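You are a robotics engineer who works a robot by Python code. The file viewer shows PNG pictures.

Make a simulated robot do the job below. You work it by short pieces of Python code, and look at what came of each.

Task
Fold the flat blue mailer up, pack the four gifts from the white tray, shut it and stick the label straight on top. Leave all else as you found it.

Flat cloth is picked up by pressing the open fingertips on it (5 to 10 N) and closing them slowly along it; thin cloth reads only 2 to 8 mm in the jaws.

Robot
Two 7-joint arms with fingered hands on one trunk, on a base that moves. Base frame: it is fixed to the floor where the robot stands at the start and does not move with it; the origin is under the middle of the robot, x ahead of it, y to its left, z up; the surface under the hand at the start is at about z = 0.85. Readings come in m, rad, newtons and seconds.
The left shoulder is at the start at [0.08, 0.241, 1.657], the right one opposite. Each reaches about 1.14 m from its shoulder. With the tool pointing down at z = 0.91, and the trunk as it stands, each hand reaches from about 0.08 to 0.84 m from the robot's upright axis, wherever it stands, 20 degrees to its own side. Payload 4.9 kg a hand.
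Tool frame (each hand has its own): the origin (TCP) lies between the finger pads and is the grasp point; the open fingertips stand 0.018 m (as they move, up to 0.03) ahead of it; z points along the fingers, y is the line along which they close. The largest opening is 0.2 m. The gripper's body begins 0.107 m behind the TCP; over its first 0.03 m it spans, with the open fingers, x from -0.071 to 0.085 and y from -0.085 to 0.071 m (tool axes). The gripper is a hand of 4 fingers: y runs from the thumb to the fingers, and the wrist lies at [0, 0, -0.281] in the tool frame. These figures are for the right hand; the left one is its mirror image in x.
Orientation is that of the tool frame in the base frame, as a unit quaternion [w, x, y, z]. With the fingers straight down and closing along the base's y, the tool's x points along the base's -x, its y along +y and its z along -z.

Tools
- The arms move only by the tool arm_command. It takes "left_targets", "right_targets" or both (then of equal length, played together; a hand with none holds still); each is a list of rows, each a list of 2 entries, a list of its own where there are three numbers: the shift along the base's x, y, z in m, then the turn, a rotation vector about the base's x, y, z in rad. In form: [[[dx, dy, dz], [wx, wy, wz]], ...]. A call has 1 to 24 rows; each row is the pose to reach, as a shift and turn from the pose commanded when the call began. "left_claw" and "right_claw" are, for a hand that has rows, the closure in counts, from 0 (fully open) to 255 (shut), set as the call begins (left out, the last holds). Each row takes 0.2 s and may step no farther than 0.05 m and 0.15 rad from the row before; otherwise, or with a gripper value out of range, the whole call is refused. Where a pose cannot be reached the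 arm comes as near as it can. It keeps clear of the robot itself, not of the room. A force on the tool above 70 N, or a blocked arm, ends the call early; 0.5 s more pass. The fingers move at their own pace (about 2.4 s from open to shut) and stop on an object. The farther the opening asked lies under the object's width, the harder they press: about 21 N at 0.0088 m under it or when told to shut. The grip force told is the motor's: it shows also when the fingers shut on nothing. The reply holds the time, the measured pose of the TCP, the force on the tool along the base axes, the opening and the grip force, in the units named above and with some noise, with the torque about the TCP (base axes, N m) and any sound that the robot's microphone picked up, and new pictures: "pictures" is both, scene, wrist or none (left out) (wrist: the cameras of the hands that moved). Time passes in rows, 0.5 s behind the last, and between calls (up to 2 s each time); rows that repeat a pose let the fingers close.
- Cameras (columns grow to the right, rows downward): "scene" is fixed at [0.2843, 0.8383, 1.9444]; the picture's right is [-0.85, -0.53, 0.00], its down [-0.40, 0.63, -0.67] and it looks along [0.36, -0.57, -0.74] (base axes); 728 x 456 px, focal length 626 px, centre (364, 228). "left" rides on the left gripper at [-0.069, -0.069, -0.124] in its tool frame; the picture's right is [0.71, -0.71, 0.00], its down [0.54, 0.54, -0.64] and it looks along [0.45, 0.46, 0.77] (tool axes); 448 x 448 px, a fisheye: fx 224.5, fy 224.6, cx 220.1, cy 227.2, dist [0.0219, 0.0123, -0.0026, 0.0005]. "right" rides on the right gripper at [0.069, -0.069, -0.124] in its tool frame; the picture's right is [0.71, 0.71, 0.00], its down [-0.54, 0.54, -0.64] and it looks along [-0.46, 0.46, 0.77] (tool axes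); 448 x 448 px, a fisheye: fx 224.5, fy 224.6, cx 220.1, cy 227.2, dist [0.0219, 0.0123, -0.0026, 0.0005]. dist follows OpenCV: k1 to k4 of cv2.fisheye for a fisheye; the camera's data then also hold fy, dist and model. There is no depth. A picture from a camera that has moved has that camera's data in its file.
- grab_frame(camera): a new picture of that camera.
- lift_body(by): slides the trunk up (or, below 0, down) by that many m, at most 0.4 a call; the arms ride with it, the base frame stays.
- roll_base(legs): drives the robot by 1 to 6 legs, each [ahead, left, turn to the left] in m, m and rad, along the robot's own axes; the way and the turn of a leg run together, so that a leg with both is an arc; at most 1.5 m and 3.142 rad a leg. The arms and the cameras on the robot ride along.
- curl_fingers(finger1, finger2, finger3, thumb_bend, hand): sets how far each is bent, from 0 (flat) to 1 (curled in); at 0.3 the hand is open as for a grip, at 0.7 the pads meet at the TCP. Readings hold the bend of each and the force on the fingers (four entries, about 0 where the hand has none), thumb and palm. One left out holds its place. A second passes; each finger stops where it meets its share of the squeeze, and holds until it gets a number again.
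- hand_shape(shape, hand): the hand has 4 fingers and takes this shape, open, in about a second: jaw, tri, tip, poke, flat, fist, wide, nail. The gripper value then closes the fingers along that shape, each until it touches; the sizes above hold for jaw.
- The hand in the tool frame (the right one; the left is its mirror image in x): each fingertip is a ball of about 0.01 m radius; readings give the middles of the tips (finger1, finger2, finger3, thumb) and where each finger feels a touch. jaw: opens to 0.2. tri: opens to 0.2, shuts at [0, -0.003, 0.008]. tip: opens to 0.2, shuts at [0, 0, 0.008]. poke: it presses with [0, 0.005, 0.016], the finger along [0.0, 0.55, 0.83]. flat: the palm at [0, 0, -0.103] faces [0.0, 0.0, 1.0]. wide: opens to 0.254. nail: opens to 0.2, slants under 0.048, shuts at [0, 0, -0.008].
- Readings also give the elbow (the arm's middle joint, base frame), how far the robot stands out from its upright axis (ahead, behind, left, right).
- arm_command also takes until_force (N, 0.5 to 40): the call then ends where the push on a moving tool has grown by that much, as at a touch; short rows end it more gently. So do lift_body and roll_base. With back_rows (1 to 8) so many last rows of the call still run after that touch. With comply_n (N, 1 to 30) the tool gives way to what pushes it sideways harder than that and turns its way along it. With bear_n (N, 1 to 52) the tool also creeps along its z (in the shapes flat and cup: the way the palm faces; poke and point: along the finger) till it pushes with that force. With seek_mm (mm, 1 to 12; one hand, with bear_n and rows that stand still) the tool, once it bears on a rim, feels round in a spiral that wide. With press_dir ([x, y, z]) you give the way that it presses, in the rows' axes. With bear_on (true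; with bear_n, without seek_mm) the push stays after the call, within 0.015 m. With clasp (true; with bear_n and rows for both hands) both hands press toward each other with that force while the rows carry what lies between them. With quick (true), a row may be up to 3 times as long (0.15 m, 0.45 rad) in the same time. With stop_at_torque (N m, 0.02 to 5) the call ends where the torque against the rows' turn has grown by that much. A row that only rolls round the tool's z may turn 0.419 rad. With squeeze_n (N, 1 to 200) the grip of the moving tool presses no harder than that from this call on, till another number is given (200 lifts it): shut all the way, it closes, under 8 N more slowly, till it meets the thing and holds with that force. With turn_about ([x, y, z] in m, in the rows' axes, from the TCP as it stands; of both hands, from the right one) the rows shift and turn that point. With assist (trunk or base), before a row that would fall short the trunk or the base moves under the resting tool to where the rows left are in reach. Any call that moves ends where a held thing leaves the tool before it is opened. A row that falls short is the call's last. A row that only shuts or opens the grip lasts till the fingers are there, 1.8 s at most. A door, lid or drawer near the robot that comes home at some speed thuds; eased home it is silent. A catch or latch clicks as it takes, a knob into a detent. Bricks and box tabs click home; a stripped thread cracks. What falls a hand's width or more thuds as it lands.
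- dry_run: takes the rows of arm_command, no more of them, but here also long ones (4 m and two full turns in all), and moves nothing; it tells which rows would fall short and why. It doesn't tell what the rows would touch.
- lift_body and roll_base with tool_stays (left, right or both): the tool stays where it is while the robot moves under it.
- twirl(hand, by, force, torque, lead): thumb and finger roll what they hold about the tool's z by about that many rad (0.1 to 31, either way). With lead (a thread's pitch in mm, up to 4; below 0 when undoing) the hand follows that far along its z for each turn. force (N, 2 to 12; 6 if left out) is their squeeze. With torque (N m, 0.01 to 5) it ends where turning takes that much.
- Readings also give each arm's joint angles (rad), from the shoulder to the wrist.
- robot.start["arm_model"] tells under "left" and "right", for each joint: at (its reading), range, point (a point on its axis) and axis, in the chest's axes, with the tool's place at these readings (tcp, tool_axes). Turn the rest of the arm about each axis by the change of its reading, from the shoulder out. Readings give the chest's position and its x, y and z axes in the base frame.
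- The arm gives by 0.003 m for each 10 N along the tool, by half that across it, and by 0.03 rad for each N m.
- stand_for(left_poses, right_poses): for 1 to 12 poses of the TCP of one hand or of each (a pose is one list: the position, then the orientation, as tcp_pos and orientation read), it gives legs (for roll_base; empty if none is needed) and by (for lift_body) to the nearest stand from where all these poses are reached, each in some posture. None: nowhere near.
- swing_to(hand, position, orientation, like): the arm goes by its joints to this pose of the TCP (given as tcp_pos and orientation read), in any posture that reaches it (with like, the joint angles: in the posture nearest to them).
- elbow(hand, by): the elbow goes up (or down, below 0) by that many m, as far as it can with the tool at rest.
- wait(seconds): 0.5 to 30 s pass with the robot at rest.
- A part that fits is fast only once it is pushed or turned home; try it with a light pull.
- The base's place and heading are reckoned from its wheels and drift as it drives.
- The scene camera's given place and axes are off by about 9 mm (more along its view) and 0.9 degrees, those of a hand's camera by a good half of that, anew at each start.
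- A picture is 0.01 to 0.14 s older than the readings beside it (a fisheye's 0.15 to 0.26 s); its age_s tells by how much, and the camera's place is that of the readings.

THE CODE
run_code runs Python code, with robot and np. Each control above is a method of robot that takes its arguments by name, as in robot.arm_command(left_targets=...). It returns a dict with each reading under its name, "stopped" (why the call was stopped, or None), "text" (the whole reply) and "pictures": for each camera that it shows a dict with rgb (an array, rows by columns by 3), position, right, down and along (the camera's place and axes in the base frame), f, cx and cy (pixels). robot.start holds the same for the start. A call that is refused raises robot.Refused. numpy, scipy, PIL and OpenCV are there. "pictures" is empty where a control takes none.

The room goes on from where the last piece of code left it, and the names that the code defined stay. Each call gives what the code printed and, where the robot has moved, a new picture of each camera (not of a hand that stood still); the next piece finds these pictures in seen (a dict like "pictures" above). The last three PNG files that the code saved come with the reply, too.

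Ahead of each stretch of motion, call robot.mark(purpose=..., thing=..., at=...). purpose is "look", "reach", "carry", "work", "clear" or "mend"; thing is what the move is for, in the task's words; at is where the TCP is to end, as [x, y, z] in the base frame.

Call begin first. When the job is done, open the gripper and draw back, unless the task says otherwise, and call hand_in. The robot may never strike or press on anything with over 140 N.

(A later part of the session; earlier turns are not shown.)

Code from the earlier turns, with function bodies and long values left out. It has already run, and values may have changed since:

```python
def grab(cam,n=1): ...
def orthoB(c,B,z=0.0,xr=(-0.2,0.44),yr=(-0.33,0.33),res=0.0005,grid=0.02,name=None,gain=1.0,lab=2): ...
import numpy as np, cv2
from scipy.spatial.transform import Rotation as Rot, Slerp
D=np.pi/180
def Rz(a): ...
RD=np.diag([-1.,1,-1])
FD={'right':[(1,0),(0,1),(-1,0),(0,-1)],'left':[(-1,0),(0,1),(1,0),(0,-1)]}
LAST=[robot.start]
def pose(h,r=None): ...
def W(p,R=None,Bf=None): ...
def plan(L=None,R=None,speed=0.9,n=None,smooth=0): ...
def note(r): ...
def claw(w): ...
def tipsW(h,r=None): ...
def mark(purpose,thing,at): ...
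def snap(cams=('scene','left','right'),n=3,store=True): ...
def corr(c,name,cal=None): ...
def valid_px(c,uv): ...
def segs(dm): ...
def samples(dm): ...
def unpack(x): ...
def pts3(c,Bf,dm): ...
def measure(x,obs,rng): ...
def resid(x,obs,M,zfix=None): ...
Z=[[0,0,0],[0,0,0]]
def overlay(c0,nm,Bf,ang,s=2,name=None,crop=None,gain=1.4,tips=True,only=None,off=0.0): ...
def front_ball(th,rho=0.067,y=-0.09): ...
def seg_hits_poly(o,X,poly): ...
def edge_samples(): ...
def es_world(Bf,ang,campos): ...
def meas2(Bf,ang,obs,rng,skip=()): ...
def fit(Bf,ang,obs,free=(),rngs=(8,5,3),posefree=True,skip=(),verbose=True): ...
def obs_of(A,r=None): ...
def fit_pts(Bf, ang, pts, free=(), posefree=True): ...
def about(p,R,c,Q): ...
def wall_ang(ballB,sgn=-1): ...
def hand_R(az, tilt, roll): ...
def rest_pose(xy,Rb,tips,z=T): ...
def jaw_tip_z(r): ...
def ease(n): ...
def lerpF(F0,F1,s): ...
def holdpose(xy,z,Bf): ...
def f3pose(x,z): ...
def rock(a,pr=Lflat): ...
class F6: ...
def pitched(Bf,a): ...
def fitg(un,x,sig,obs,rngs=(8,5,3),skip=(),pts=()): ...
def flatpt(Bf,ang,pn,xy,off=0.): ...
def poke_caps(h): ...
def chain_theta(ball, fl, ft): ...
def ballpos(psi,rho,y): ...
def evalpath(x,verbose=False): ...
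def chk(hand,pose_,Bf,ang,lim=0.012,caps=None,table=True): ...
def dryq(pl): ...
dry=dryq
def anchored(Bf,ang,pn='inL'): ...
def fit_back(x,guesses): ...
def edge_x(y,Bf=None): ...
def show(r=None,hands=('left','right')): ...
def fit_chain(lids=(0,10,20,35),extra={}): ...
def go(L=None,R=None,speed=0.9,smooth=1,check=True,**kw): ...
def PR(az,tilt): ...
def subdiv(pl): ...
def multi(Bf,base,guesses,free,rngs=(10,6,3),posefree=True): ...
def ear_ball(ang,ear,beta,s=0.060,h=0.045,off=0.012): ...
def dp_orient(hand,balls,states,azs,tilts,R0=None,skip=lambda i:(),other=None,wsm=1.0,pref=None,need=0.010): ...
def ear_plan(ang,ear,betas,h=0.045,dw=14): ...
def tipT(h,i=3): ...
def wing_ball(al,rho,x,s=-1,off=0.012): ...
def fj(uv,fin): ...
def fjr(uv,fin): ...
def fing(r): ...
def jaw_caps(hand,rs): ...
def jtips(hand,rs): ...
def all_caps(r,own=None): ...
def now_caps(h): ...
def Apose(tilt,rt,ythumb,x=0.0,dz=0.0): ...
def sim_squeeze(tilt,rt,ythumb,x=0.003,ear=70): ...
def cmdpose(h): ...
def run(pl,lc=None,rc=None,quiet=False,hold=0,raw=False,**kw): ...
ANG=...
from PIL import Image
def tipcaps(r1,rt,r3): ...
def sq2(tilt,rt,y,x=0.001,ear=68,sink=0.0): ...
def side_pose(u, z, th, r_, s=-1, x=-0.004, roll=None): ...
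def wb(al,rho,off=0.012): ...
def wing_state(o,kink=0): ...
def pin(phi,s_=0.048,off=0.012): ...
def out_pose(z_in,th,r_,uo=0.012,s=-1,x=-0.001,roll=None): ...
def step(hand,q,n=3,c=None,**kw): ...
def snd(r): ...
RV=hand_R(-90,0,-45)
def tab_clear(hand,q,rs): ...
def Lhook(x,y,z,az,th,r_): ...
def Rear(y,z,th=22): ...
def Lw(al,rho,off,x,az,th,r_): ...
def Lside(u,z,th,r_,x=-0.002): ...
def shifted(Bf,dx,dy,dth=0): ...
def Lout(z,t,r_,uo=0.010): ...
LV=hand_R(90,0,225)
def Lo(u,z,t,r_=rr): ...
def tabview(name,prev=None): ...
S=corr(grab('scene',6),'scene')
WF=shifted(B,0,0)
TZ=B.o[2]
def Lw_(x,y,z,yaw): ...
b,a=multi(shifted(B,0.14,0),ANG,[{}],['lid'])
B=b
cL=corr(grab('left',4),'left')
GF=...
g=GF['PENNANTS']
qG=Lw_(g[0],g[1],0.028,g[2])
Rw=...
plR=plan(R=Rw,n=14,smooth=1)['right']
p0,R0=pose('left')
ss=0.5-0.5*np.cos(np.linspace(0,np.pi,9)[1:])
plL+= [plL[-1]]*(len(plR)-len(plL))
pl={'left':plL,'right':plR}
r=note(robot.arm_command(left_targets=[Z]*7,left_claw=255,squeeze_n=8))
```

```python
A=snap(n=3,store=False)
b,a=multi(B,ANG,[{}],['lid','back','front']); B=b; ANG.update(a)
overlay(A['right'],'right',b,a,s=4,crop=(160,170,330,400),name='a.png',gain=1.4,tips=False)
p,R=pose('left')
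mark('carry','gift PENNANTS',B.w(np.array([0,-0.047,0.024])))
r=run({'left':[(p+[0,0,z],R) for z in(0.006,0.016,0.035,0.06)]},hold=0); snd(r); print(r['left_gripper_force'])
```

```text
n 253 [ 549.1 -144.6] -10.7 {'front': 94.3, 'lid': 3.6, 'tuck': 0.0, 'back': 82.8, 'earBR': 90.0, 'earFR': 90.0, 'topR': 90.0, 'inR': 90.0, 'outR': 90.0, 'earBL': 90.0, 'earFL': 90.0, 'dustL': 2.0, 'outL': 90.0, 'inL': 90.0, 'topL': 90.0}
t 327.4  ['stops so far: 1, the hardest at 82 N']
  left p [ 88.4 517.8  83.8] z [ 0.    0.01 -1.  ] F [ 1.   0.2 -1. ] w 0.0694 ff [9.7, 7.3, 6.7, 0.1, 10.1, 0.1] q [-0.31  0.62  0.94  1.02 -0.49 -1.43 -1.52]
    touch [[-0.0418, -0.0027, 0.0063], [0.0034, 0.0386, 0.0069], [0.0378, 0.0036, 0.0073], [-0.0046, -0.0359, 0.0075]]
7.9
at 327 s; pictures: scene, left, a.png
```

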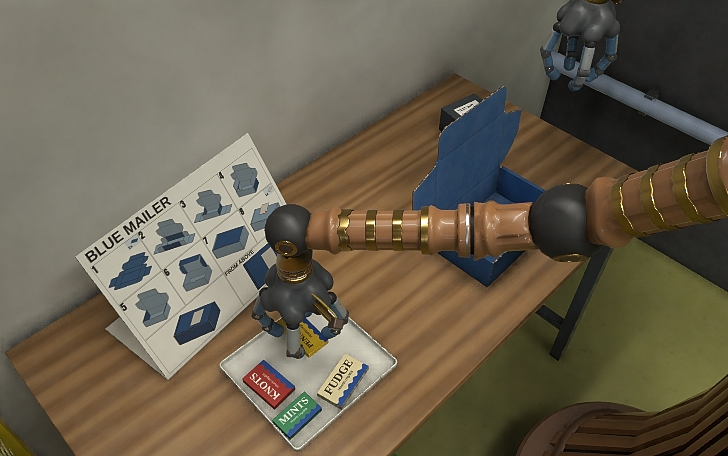

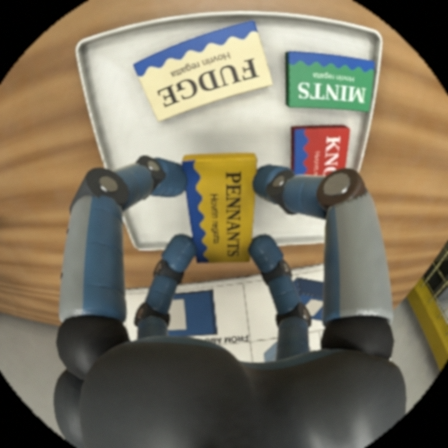

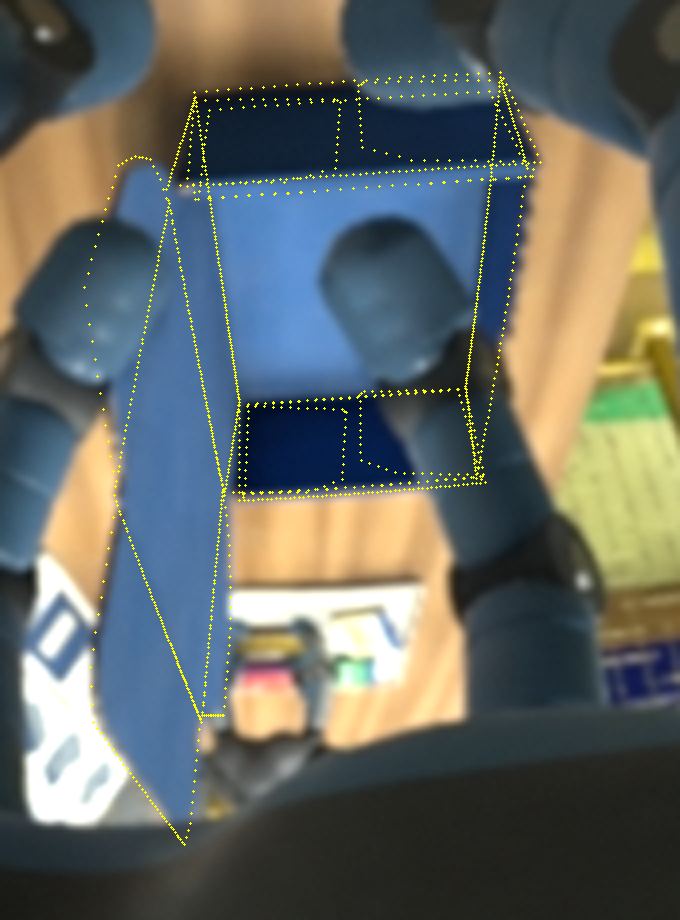

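```python
ANG.update(front=89,back=85,lid=1.5)
b,a=multi(B,ANG,[{}],[]); B=b
def toBox(y,zend=0.118):
    p,R=pose('left'); pb=B.l(p); Rb=B.R.T@R
    mid=Rot.from_matrix([Rb,LV]); from scipy.spatial.transform import Slerp
    sl=Slerp([0,1],mid)
    return [W([0.6*pb[0],pb[1]-0.05,0.118],sl(0.2).as_matrix()),W([-0.005,0.30,0.138],sl(0.7).as_matrix()),W([-0.010,0.15,0.138],LV),W([-0.002,y+0.01,0.132],LV),W([0.0,y,zend],LV)]
way=toBox(-0.047); pl=plan(L=way,smooth=1,speed=0.8)
for q in pl['left']: print(chk('left',q,B,ANG,caps=jaw_caps('left',0.045),lim=0.015,table=False),end='')
assert dry(pl)
r=run(pl); snd(r); print(r['left_gripper_force'])
A=snap(n=2,store=False)
b,a=multi(B,ANG,[{}],[]); print(np.round(B.l(b.o)*1000,1))
overlay(A['left'],'left',b,a,s=2,name='c.png',gain=1.5,tips=False)
```

```text
n 244 [ 551.8 -144.4] -10.7 {'front': 89.0, 'lid': 1.5, 'tuck': 0.0, 'back': 85.0, 'earBR': 90.0, 'earFR': 90.0, 'topR': 90.0, 'inR': 90.0, 'outR': 90.0, 'earBL': 90.0, 'earFL': 90.0, 'dustL': 2.0, 'outL': 90.0, 'inL': 90.0, 'topL': 90.0}
{}{}{}{}{}{}{}{}{}{}{}{}{}{}{}{}DRY ['every row is in reach']
t 331.2  ['stops so far: 1, the hardest at 82 N']
  left p [  0.5 -47.  117.6] z [-0.   -0.01 -1.  ] F [-0.5  0.  -0.2] w 0.0687 ff [9.4, 7.8, 7.4, 0.0, 9.7, 0.1] q [-1.32  0.54  0.96  1.24 -0.43 -1.57 -0.54]
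    touch [[-0.0418, -0.0031, 0.0083], [0.0024, 0.0385, 0.0067], [0.0377, 0.004, 0.0087], [-0.005, -0.036, 0.0077]]
7.8
n 406 [ 552.8 -146.1] -11.1 {'front': 89.0, 'lid': 1.5, 'tuck': 0.0, 'back': 85.0, 'earBR': 90.0, 'earFR': 90.0, 'topR': 90.0, 'inR': 90.0, 'outR': 90.0, 'earBL': 90.0, 'earFL': 90.0, 'dustL': 2.0, 'outL': 90.0, 'inL': 90.0, 'topL': 90.0}
[ 1.3 -1.5  0. ]
at 331 s; pictures: scene, left, c.png
```

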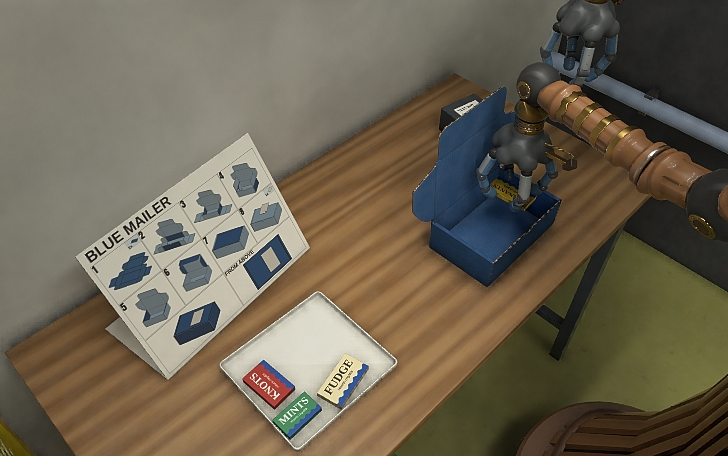

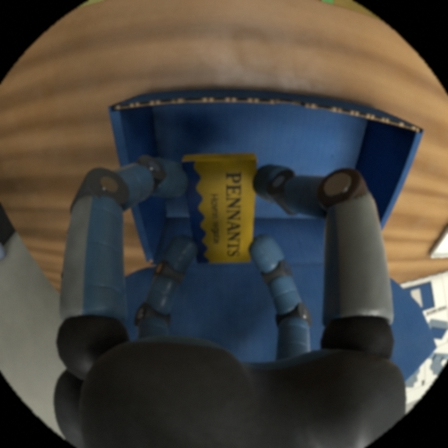

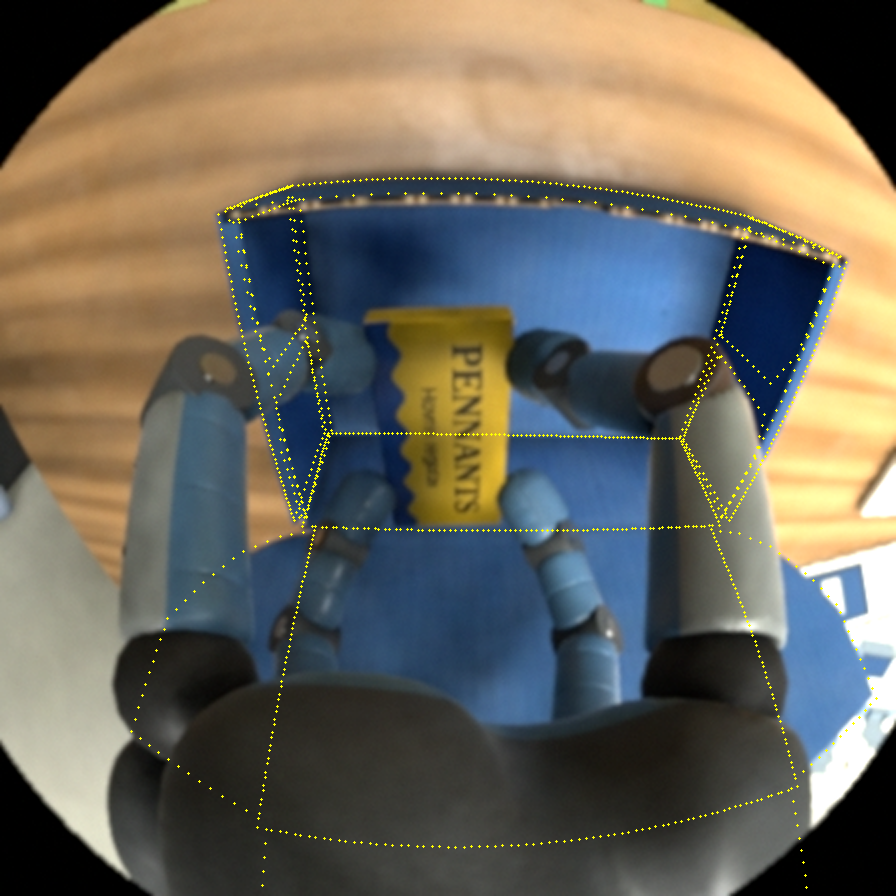

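```python
B=b
def place(y,zc,open_w):
    z0=B.l(pose('left')[0])[2]
    zs=[z for z in(0.09,0.06) if z>zc+0.02]+[zc+0.012,zc+0.005]
    r=run({'left':[W([0.001,y,z],LV) for z in zs]},quiet=True)
    r=run({'left':[W([0.001,y,zc+0.005-0.003*i],LV) for i in(1,2,3,4)]},until_force=2.0); snd(r)
    r=note(robot.arm_command(left_targets=[Z]*2,left_claw=claw(open_w))); snd(r); show(r,('left',))
    return r
r=place(-0.046,0.022,0.088)
```

```text
t 334.4 stopped in row 4 (left hand): the force on the tool changed by as much as was asked; the c ['stops so far: 1, the hardest at 82 N']
  left p [  0.9 -45.5  20.8] z [-0.    0.01 -1.  ] F [-0.8 -0.3  1.6] w 0.0687 ff [9.3, 8.4, 8.1, 0.0, 9.8, 0.0] q [-1.21  0.57  0.94  0.92 -0.48 -1.31 -0.5 ]
    touch [[-0.0418, -0.0033, 0.0075], [0.0027, 0.0388, 0.0067], [0.0376, 0.0041, 0.0068], [-0.0053, -0.036, 0.0082]]
t 336.1  ['stops so far: 1, the hardest at 82 N']
  left p [  0.7 -46.4  21.5] z [-0.    0.01 -1.  ] F [0.3 0.1 1.2] w 0.0901 ff [0.7, 1.4, 0.3, 0.0, 0.0, 0.1] q [-1.21  0.57  0.94  0.93 -0.47 -1.32 -0.5 ]
    touch [[-0.0604, -0.0071, 0.0204], [-0.0016, 0.0531, 0.0201], None, None]
at 336 s; pictures: scene, left
```

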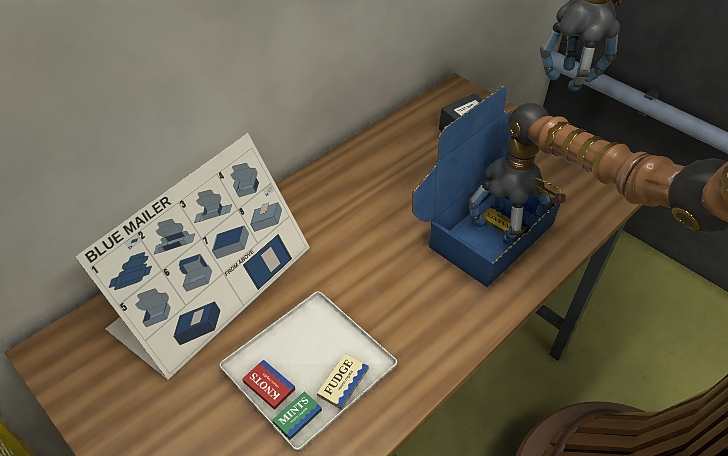

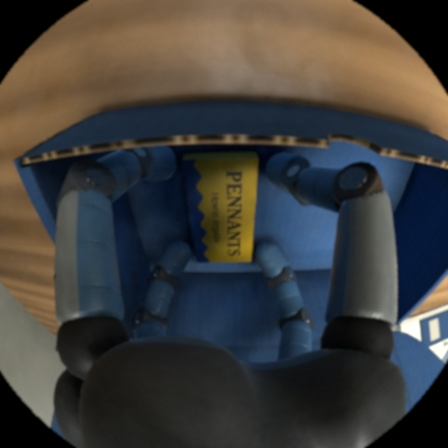

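```python
from scipy.spatial.transform import Slerp
def fromBox(q,zup=0.12):
    p,R=pose('left'); pb=B.l(p); qb=B.l(q[0]); Rq=B.R.T@q[1]; sl=Slerp([0,1],Rot.from_matrix([LV,Rq]))
    return [W([pb[0],pb[1],0.07],LV),W([-0.003,pb[1]+0.01,zup],LV),W([-0.015,0.17,zup+0.01],sl(0.35).as_matrix()),W([min(qb[0],0.0)*0.5-0.01,0.33,zup-0.005],sl(0.75).as_matrix()),W([qb[0],qb[1]-0.01,max(qb[2],0.08)+0.005],Rq),q]
g=GF['FUDGE']; qD=Lw_(g[0]+0.027,g[1]+0.001,0.045,g[2])
way=fromBox(qD); pl=plan(L=way,smooth=1,speed=0.85)
for q in pl['left']: print(chk('left',q,B,ANG,caps=jaw_caps('left',0.057),lim=0.012,table=False),end='')
assert dry(pl)
mark('reach','gift FUDGE',qD[0])
r=run(pl,lc=claw(0.094),hold=1); snd(r); print(np.round((tipsW('left')-[0,0,TZ])*1000,1).tolist())
def trayview(name='a.png',z=0.0155):
    c=corr(grab('left',3),'left'); im=orthoB(c,WF,z=z,xr=(0.56,0.84),yr=(0.26,0.54),res=0.0003,grid=0.01,gain=1.0,lab=2)
    for X in tipsW('left'): cv2.circle(im,(int((0.54-X[1])/0.0003),int((0.84-X[0])/0.0003)),33,(255,0,0),1)
    Image.fromarray(im).save(name)
trayview()
```

```text
{'topR': (11.7, 5), 'inR': (11.7, 5)}{}{}{}{}{}{}{'dustL': (11.4, 4)}{}{}{}{}{}{}{}{}{}{}{}DRY ['every row is in reach']
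t 340.8  ['stops so far: 1, the hardest at 82 N']
  left p [  2.4 517.3  44.1] z [-0.  0. -1.] F [-0.7  0.1  0.3] w 0.0938 ff [0.0, 0.1, 0.0, 0.0, 0.1, 0.1] q [-0.54  0.56  1.32  1.2  -0.56 -1.39  0.2 ]
[[696.2, 321.7, 36.6], [693.9, 402.9, 36.6], [612.5, 400.3, 35.7], [616.2, 319.2, 35.9]]
at 341 s; pictures: scene, left, a.png
```

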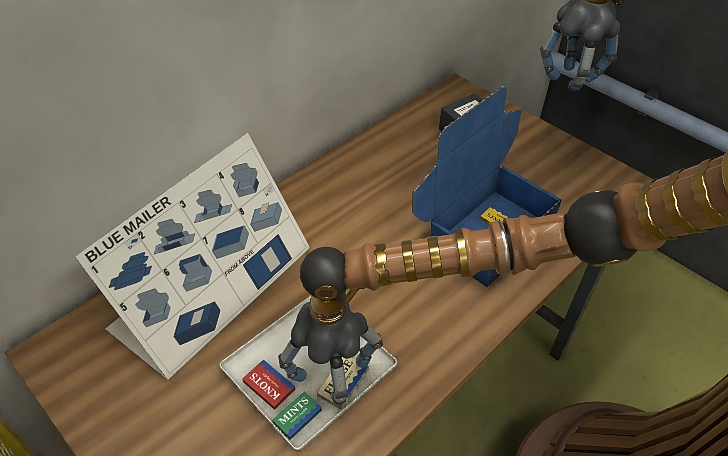

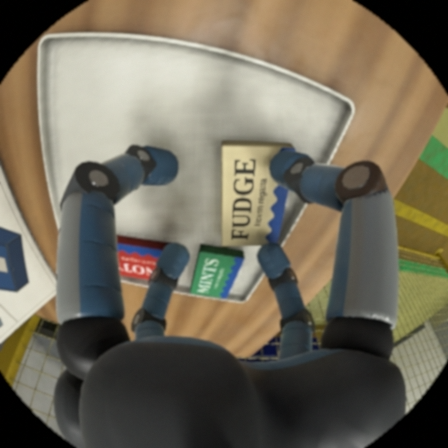

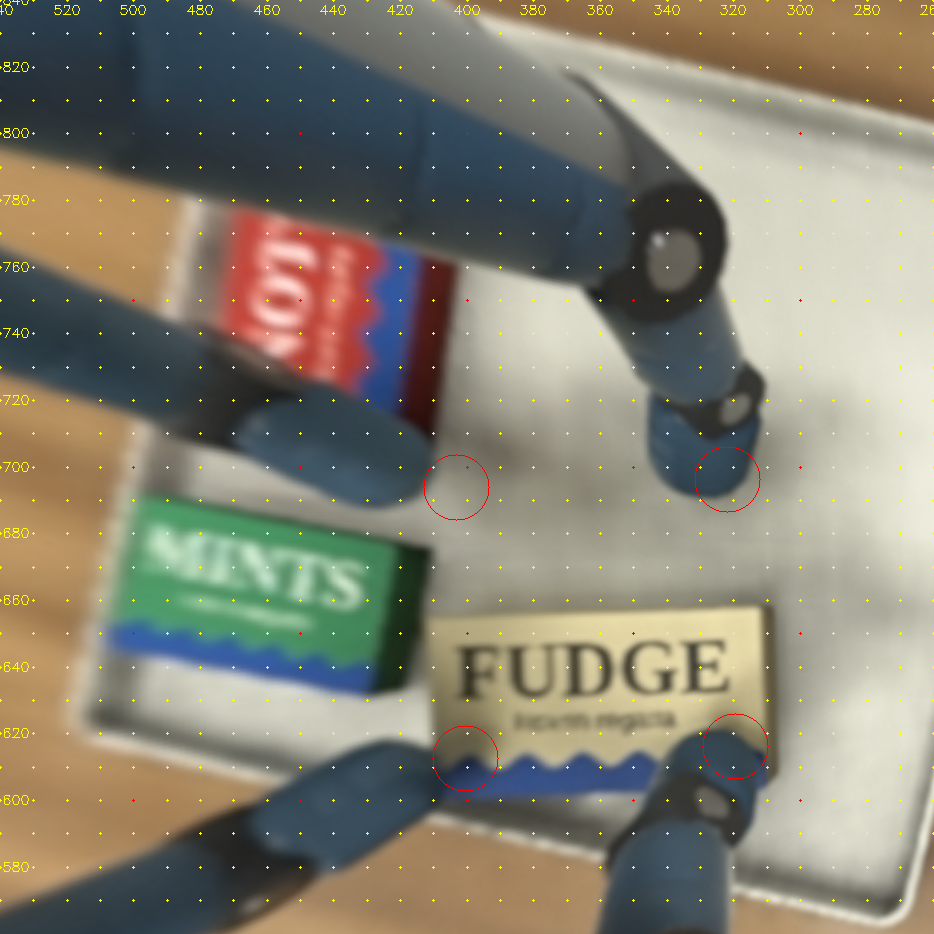

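```python
p,R=pose('left')
mark('work','gift FUDGE',p+[0.030,-0.012,-0.011])
r=note(robot.arm_command(left_targets=[[[0.004,0,-0.008],[0,0,0]]]*2+[[[0.004,0,-0.008-0.002*i],[0,0,0]] for i in(1,2,3,4)],until_force=2.0)); show(r,('left',))
print(np.round((tipsW('left')-[0,0,TZ])*1000,1).tolist())
r=note(robot.arm_command(left_targets=[[[0.026*s,-0.012*s,0],[0,0,0]] for s in(0.1,0.35,0.65,0.9,1)],bear_n=3,press_dir=[0,0,-1])); snd(r); show(r,('left',))
trayview()
```

```text
t 342.0 stopped in row 3 (left hand): the force on the tool changed by as much as was asked; the c ['stops so far: 1, the hardest at 82 N']
  left p [  6.6 520.9  35.8] z [-0.  0. -1.] F [ 0.1 -0.6  1.3] w 0.0939 ff [0.0, 0.0, 1.3, 0.1, 0.0, 0.0] q [-0.51  0.57  1.31  1.16 -0.57 -1.36  0.2 ]
    touch [None, None, [0.0562, -0.0002, 0.0196], None]
[[700.9, 324.4, 28.2], [698.8, 405.6, 28.2], [617.4, 403.2, 27.5], [620.9, 322.1, 27.7]]
t 343.3  ['stops so far: 1, the hardest at 82 N']
  left p [ 33.6 514.7  35.6] z [-0.01  0.   -1.  ] F [-1.5  0.4  2.5] w 0.0943 ff [0.0, 0.1, 1.8, 0.0, 0.2, 0.0] q [-0.46  0.62  1.26  1.06 -0.61 -1.33  0.24]
    touch [None, None, [0.057, -0.0009, 0.0209], None]
at 343 s; pictures: scene, left, a.png
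```

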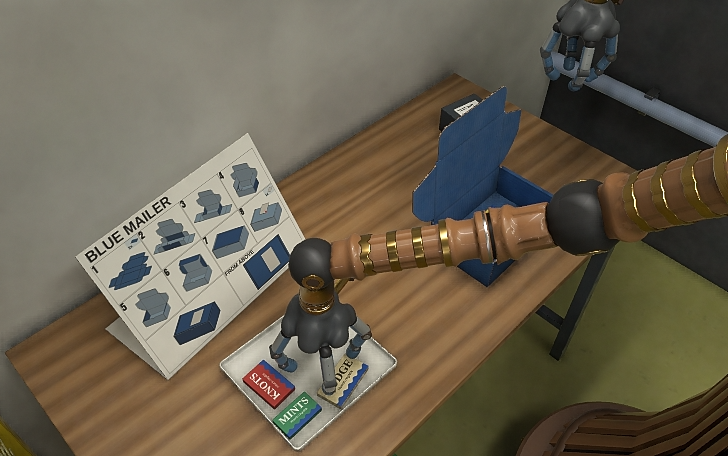

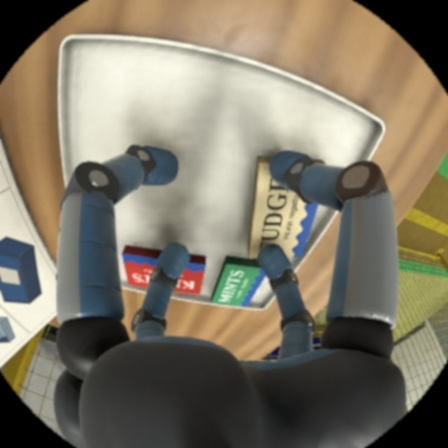

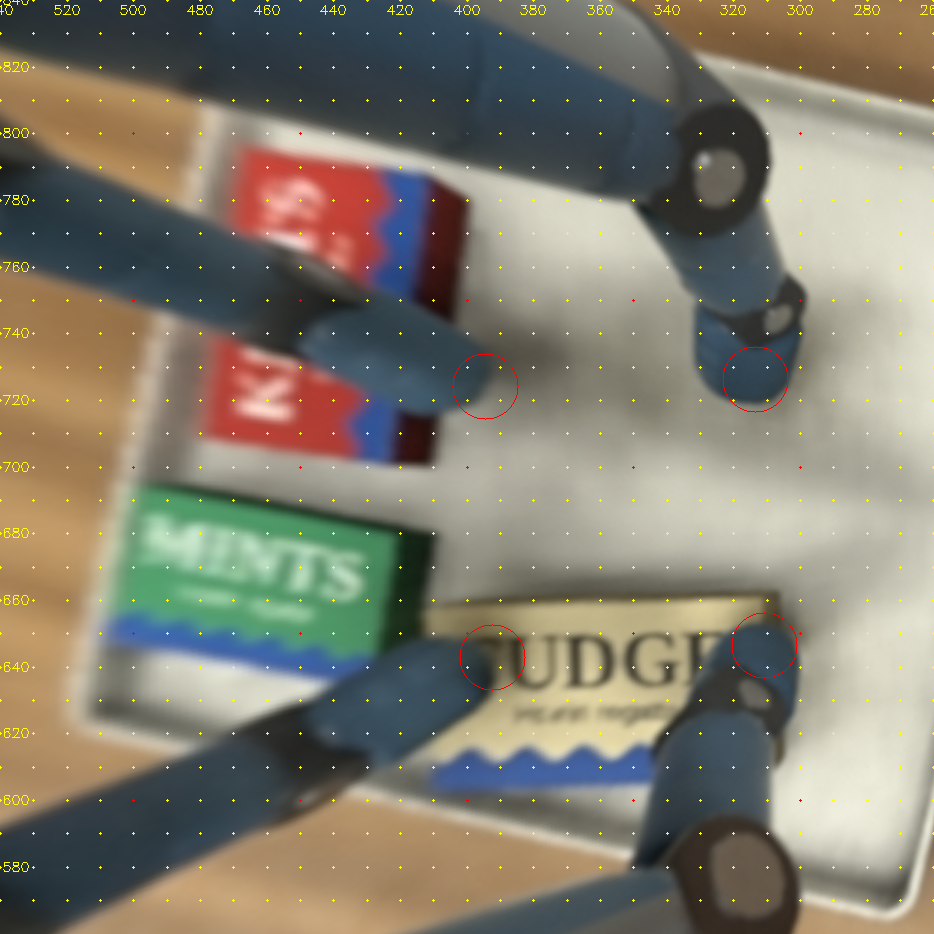

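```python
def push_sim(g,path,mu=0.35,rb=0.009):
    x=np.array(g[:2]); th=g[2]*D; a,b=g[3]/2,g[4]/2; c=0.85*np.hypot(a,b)/np.sqrt(3)*1.08
    P=np.vstack([np.linspace(p,q,60) for p,q in zip(path[:-1],path[1:])])
    for p in P:
        for it in range(6):
            Rm=np.array([[np.cos(th),-np.sin(th)],[np.sin(th),np.cos(th)]]); l=Rm.T@(p-x); cl=np.clip(l,[-a,-b],[a,b]); dv=cl-l; d=np.linalg.norm(dv)
            if d>=rb: break
            n=dv/d; t=np.array([-n[1],n[0]]); vt=(Rm.T@(p-prev))@t
            M=np.eye(2)+np.outer([-cl[1],cl[0]],[-cl[1],cl[0]])/c**2
            f=np.linalg.solve(M,n*(rb-d)+t*vt*(it==0))
            if abs(f@t)>mu*(f@n):
                f=n+mu*np.sign(f@t)*t; f=f*(rb-d)/((M@f)@n)
            x=x+Rm@f; th+=(cl[0]*f[1]-cl[1]*f[0])/c**2
        prev=p
    Rm=np.array([[np.cos(th),-np.sin(th)],[np.sin(th),np.cos(th)]])
    return np.round(x*1000),round(th/D,1),[np.round((x+Rm@[i*a,j*b])*1000).tolist() for i,j in((1,1),(1,-1),(-1,-1),(-1,1))]
prev=np.zeros(2)
import types
src=[(0.593,0.333),(0.600,0.352),(0.624,0.364)]
for pth in [[(0.593,0.333),(0.601,0.356),(0.622,0.366)],[(0.593,0.333),(0.602,0.364),(0.622,0.368)],[(0.593,0.333),(0.603,0.37),(0.622,0.366)]]:
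    try: print(push_sim(GF['FUDGE'],np.array(pth)))
    except UnboundLocalError: print('touch at start')
```

```text
(array([658., 370.]), np.float64(87.5), [[633.0, 421.0], [687.0, 418.0], [683.0, 319.0], [629.0, 322.0]])
(array([658., 365.]), np.float64(86.0), [[634.0, 416.0], [688.0, 412.0], [681.0, 313.0], [627.0, 317.0]])
(array([658., 359.]), np.float64(89.1), [[632.0, 409.0], [685.0, 408.0], [684.0, 309.0], [630.0, 310.0]])
at 343 s; pictures: none, as the robot has not moved
```

```python
def finger_pose(k,x,y,z,yaw,tilt,r_):
    R0=Rz(225+yaw)@RD; d=np.array([*FD['left'][k],0.]); az=np.arctan2(*(R0@d)[[1,0]])/D
    Rw_=hand_R(az,tilt,225+yaw); return (np.array([x,y,TZ+z])-Rw_@(d*r_+[0,0,0.008]),Rw_)
p,R=pose('left'); yaw=92
way=[(p+[-0.004,0,0.008],R),finger_pose(3,0.612,0.324,0.038,yaw,12,0.057),finger_pose(3,0.596,0.331,0.030,yaw,21,0.057)]
pl=plan(L=way,n=5); assert dry(pl)
mark('mend','gift FUDGE',finger_pose(3,0.623,0.366,0.018,yaw,21,0.057)[0])
r=run(pl,quiet=True)
r=run({'left':[finger_pose(3,0.595,0.332,z,yaw,21,0.057) for z in(0.025,0.021,0.018)]},until_force=2.5); print(np.round((tipsW('left')-[0,0,TZ])*1000,1).tolist())
z=max(0.018,tipsW('left')[3,2]-TZ+0.0005); assert z<0.023
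r=run({'left':[finger_pose(3,x,y,z,yaw,21,0.057) for x,y in((0.598,0.342),(0.602,0.357),(0.606,0.369),(0.615,0.368),(0.624,0.366))]},hold=1); snd(r)
trayview()
```

```text
DRY ['every row is in reach']
t 346.5  ['stops so far: 1, the hardest at 82 N']
  left p [-25.1 520.6  45.3] z [ 0.19  0.3  -0.93] F [-0.5  1.1  0.3] w 0.0943 ff [0.1, 0.1, 0.0, 0.0, 0.3, 0.0] q [-1.07  0.24  1.45  1.48 -0.41 -1.18  0.5 ]
[[671.5, 332.0, 38.2], [667.1, 410.5, 58.5], [588.5, 410.6, 37.4], [594.2, 332.8, 17.5]]
t 347.8  ['stops so far: 1, the hardest at 82 N']
  left p [ -2.4 557.3  46.2] z [ 0.19  0.3  -0.93] F [-0.3 -0.6  0.4] w 0.0943 ff [0.0, 0.0, 0.0, 0.0, 0.2, 0.1] q [-0.81  0.35  1.35  1.38 -0.47 -1.13  0.37]
at 348 s; pictures: scene, left, a.png
```

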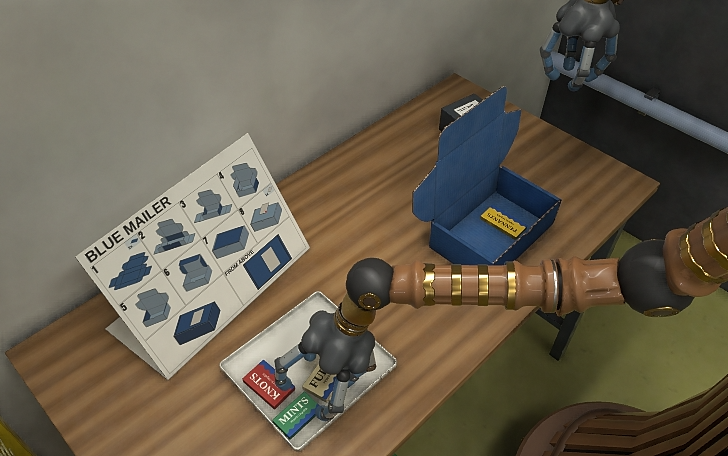

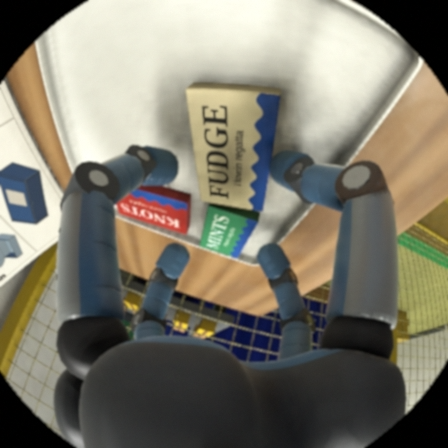

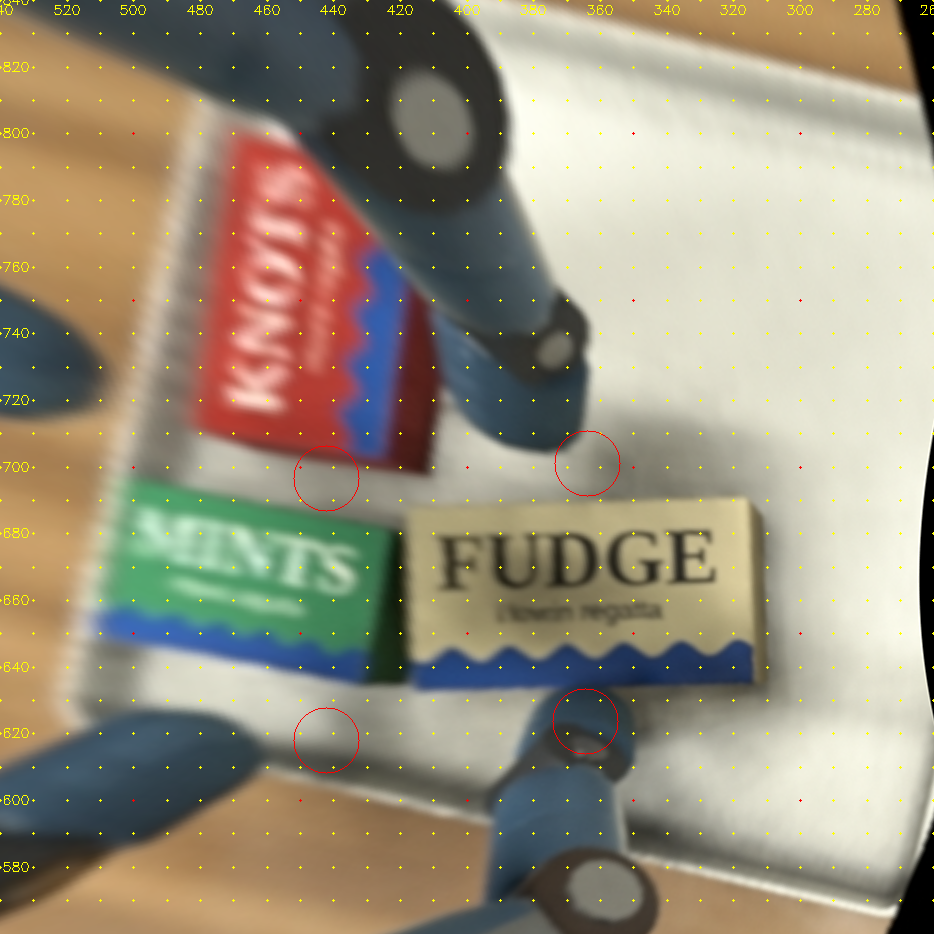

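```python
def grip_here(dx=None):
    r=note(robot.arm_command(left_targets=[Z]*6,bear_n=3,press_dir=[0,0,-1])); print('down',np.round((tipsW('left')-[0,0,TZ])*1000,1).tolist(),r['left_finger forces'])
    if tipsW('left')[:,2].mean()-TZ>0.018: raise RuntimeError('tips high')
    r=note(robot.arm_command(left_targets=[dx or Z]*6,left_claw=255,squeeze_n=8))
    if r['left_gripper_force']<6.5: r=note(robot.wait(seconds=0.6))
    snd(r); print('grip',r['left_gripper_force'],r['left_grip_width'],r['left_finger forces'],np.round((tipsW('left')-[0,0,TZ])*1000,1).tolist()); return r
GF['FUDGE'][:3]=[0.660,0.3605,91.5]; g=GF['FUDGE']
way=[finger_pose(3,0.619,0.358,0.028,92,17,0.057),Lw_(g[0]-0.002,g[1]+0.012,0.050,g[2]),Lw_(g[0],g[1],0.040,g[2]),Lw_(g[0],g[1],0.025,g[2])]
mark('reach','gift FUDGE',way[-1][0])
r=run(plan(L=way,n=7),lc=claw(0.100),quiet=True)
r=grip_here()
```

```text
down [[703.3, 320.4, 15.2], [702.2, 404.6, 15.6], [618.1, 402.3, 14.4], [619.4, 317.7, 13.9]] [1.5, 0.0, 2.0, 0.0, 0.0, 0.0]
grip 8.5 0.0795 [7.0, 5.7, 5.9, 0.1, 7.4, 0.0] [[697.5, 329.2, 14.1], [694.6, 394.4, 13.5], [624.1, 395.1, 13.3], [628.0, 325.9, 11.6]]
at 353 s; pictures: scene, left
```

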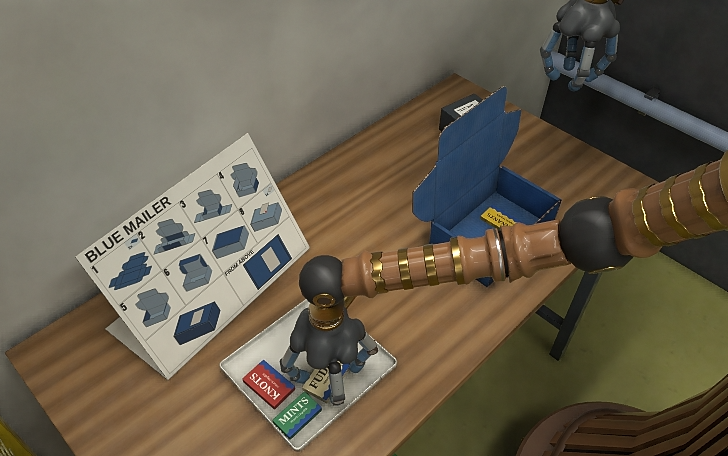

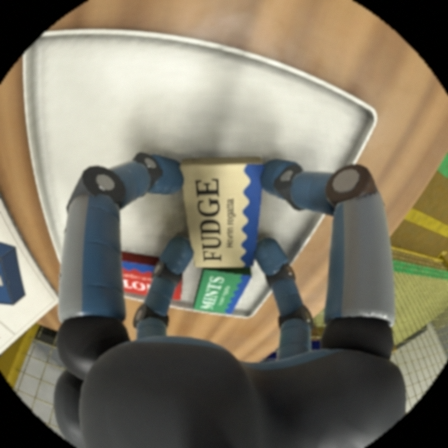

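```python
def carry(name,y,zc,open_w,r_=0.05):
    p,R=pose('left')
    mark('carry','gift '+name,B.w(np.array([0,y,zc])))
    up_=[(p+[0,0,z],R) for z in(0.006,0.018,0.04)]
    way=toBox(y); P0=LAST[0]
    pl=plan(L=[up_[-1]]+way,smooth=1,speed=0.8)
    for q in pl['left']:
        c=chk('left',q,B,ANG,caps=jaw_caps('left',r_),lim=0.008,table=False); assert not c,c
    assert dry(pl)
    r=run({'left':up_[:2]+pl['left']},quiet=True); snd(r); print('held',r['left_gripper_force'],r['left_finger forces'])
    assert r['left_gripper_force']>4 and r['left_grip_width']>0.05
    return place(y,zc,open_w)
r=carry('FUDGE',0.044,0.021,0.097)
```

```text
DRY ['every row is in reach']
held 7.6 [8.6, 8.2, 7.9, 0.0, 8.8, 0.0]
t 360.9 stopped in row 4 (left hand): the force on the tool changed by as much as was asked; the c ['stops so far: 1, the hardest at 82 N']
  left p [ 2.  44.2 19.2] z [-0. -0. -1.] F [-1.1 -1.   0.6] w 0.0793 ff [8.6, 8.4, 8.2, 0.1, 8.8, 0.0] q [-1.12  0.41  0.81  1.11 -0.3  -1.41 -0.58]
    touch [[-0.0436, -0.0036, 0.0083], [0.0037, 0.0417, 0.0073], [0.0438, 0.0041, 0.0072], [-0.0054, -0.043, 0.0078]]
t 362.5  ['stops so far: 1, the hardest at 82 N']
  left p [ 1.4 44.3 21.4] z [-0.   -0.01 -1.  ] F [-0.1  0.2  0.7] w 0.0977 ff [0.9, 0.6, 0.9, 0.1, 0.0, 0.0] q [-1.12  0.41  0.81  1.11 -0.29 -1.41 -0.58]
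    touch [[-0.0589, 0.0001, 0.0193], [0.0021, 0.0582, 0.0199], [0.058, -0.0003, 0.0193], None]
at 363 s; pictures: scene, left
```

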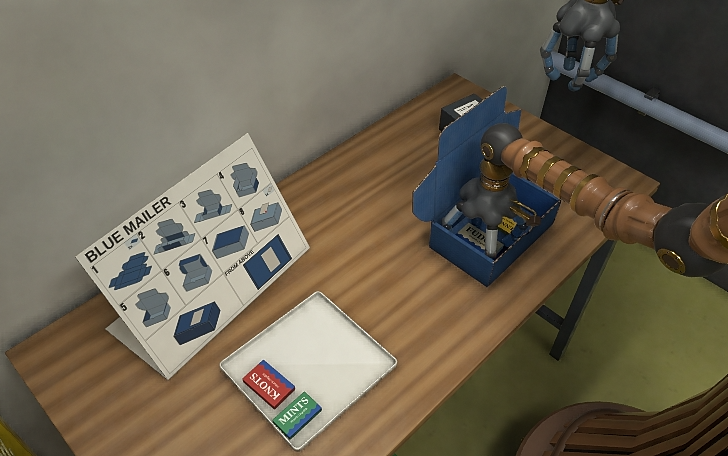

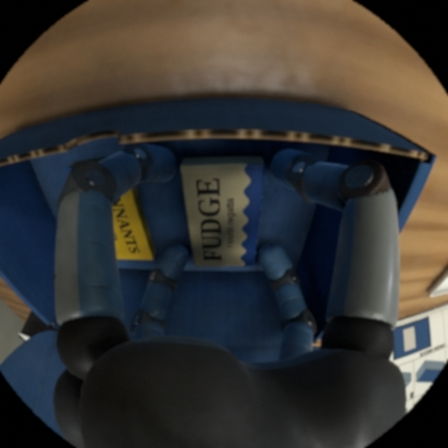

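```python
g=GF['KNOTS']
qN=finger_pose(3,0.742,0.478,0.040,g[2],22,0.059)
way=fromBox(qN); pl=plan(L=way,smooth=1,speed=0.85)
for q in pl['left']: print(chk('left',q,B,ANG,caps=jaw_caps('left',0.059),lim=0.010,table=False),end='')
assert dry(pl); dry(plan(L=[Lw_(0.742,0.42,0.021,g[2])]))
mark('reach','gift KNOTS',qN[0])
r=run(pl,hold=1); snd(r); print(np.round((tipsW('left')-[0,0,TZ])*1000,1).tolist())
trayview(z=0.018)
S=corr(grab('scene',4),'scene'); orthoB(S,WF,z=0.018,xr=(0.56,0.84),yr=(0.26,0.54),res=0.0003,grid=0.01,gain=1.0,lab=2,name='b.png');
```

```text
{'topL': (9.8, 13), 'inL': (9.8, 13)}{}{}{}{}{}{}{}{}{}{}{}{}{}{}{}{}DRY ['every row is in reach']
DRY ['every row is in reach']
t 366.6  ['stops so far: 1, the hardest at 82 N']
  left p [103.1 614.9  68.1] z [ 0.28 -0.24 -0.93] F [ 0.3 -0.   0.9] w 0.0976 ff [0.1, 0.1, 0.0, 0.0, 0.0, 0.1] q [ 0.08  0.72  0.93  0.73 -0.18 -1.29 -1.7 ]
[[728.0, 399.2, 60.9], [808.4, 391.5, 82.9], [821.4, 470.6, 60.5], [741.0, 477.8, 39.4]]
at 367 s; pictures: scene, left, a.png, b.png
```

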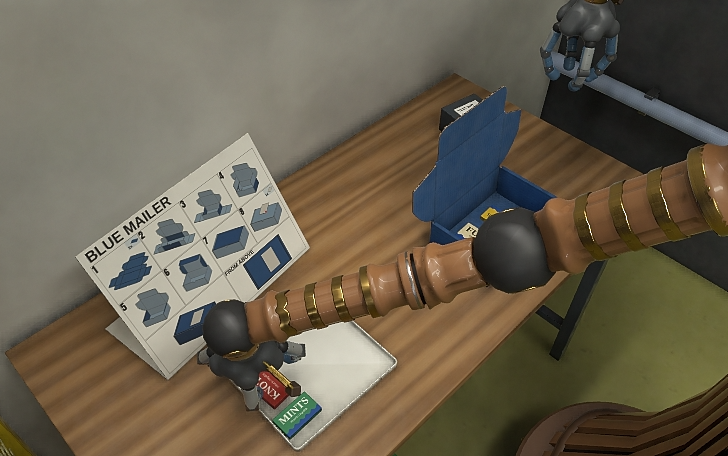

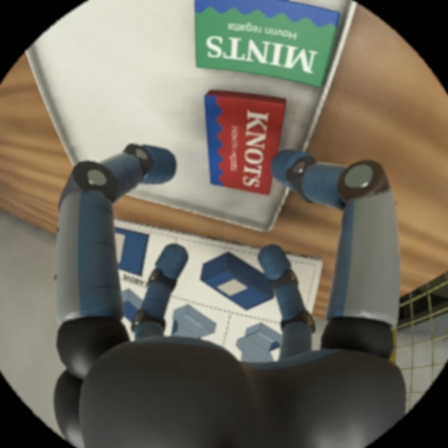

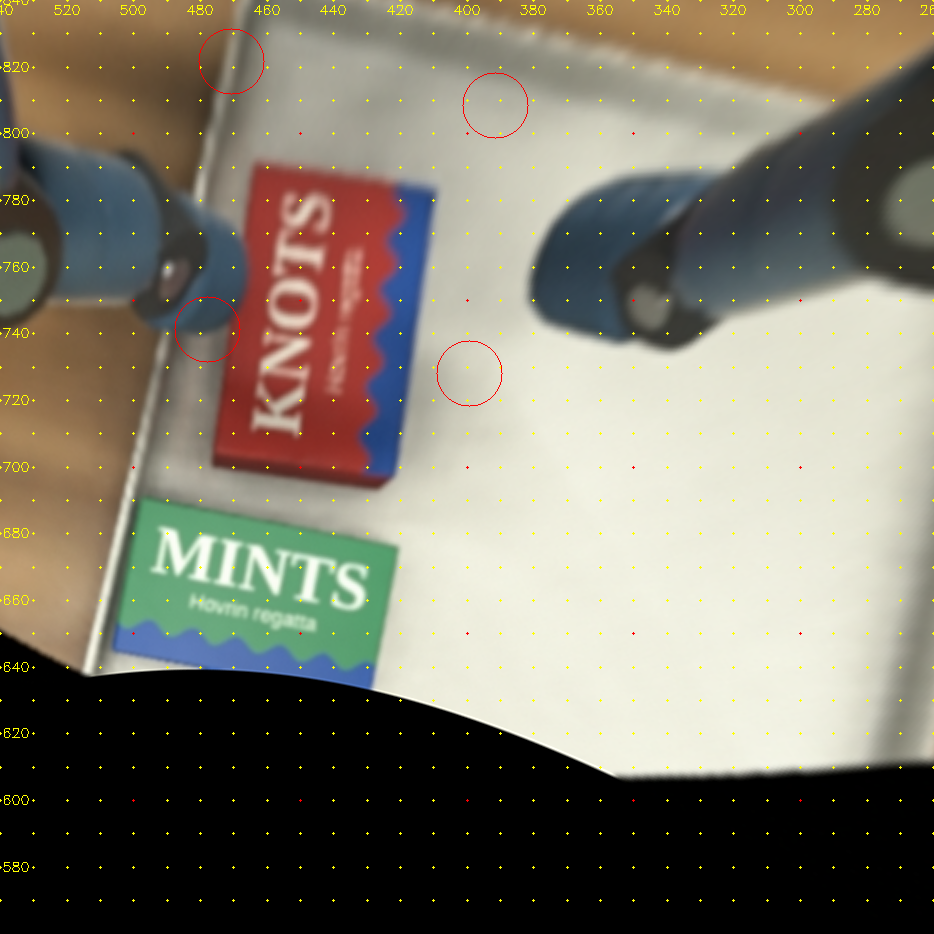

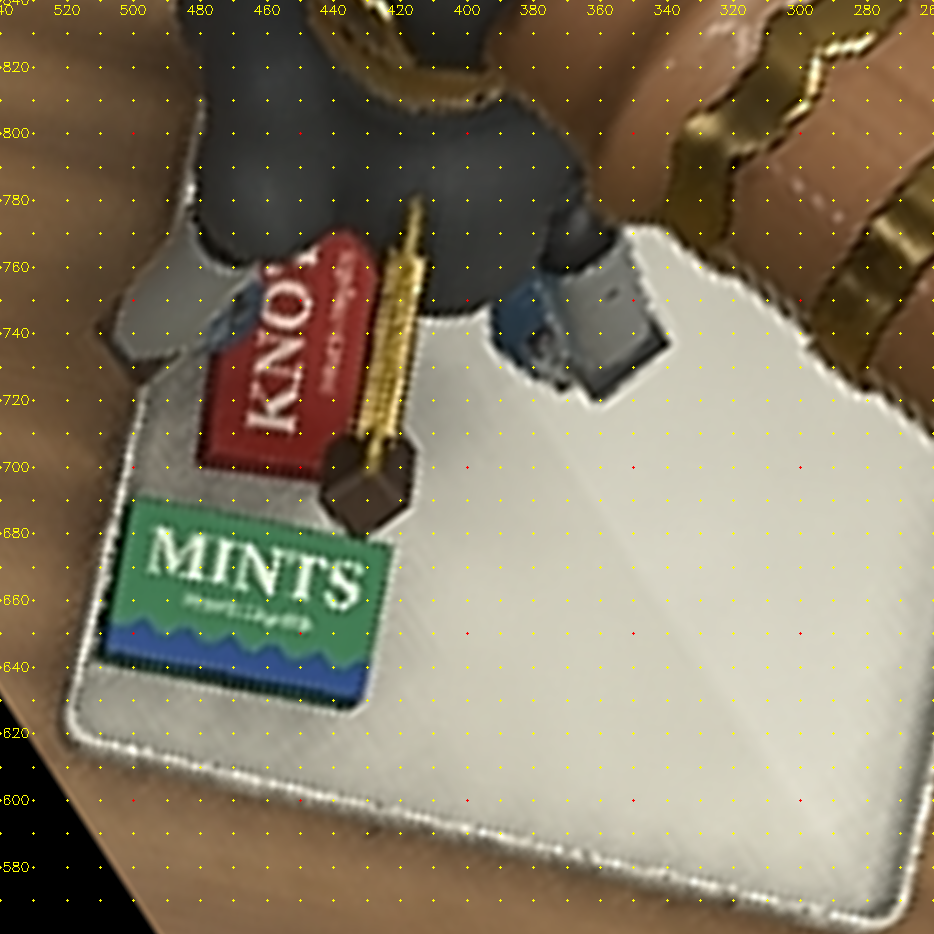

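```python
yaw=g[2]; fp=lambda x,y,z: finger_pose(3,x,y,z,yaw,22,0.059)
mark('work','gift KNOTS',fp(0.743,0.454,0.018)[0])
r=run({'left':[fp(0.746,0.479,z) for z in(0.031,0.026,0.023)]},until_force=2.5); print(np.round((tipsW('left')-[0,0,TZ])*1000,1).tolist())
z=tipsW('left')[3,2]-TZ; assert z<0.0265
r=run({'left':[fp(0.7455,0.475,min(z,0.023)-0.001),fp(0.745,0.469,0.019),fp(0.744,0.461,0.018),fp(0.743,0.455,0.018)]},hold=1,until_force=6); snd(r)
print(np.round((tipsW('left')-[0,0,TZ])*1000,1).tolist())
trayview(z=0.018)
```

```text
t 368.4  ['stops so far: 1, the hardest at 82 N']
  left p [107.8 616.1  52.4] z [ 0.28 -0.24 -0.93] F [1.1 1.1 0.7] w 0.0976 ff [0.1, 0.1, 0.1, 0.0, 0.2, 0.0] q [ 0.13  0.75  0.91  0.61 -0.2  -1.21 -1.7 ]
[[732.9, 399.6, 45.1], [813.2, 391.7, 67.3], [826.4, 470.9, 44.9], [746.0, 478.1, 23.7]]
t 370.4  ['stops so far: 1, the hardest at 82 N']
  left p [112.2 593.6  48. ] z [ 0.29 -0.25 -0.93] F [-0.1 -0.1  0.4] w 0.0967 ff [0.0, 0.0, 0.0, 0.0, 0.0, 0.0] q [ 0.08  0.72  0.92  0.66 -0.18 -1.22 -1.68]
[[732.9, 376.6, 40.6], [813.1, 369.0, 63.4], [826.4, 448.0, 40.6], [746.9, 455.4, 17.4]]
at 370 s; pictures: scene, left, a.png
```

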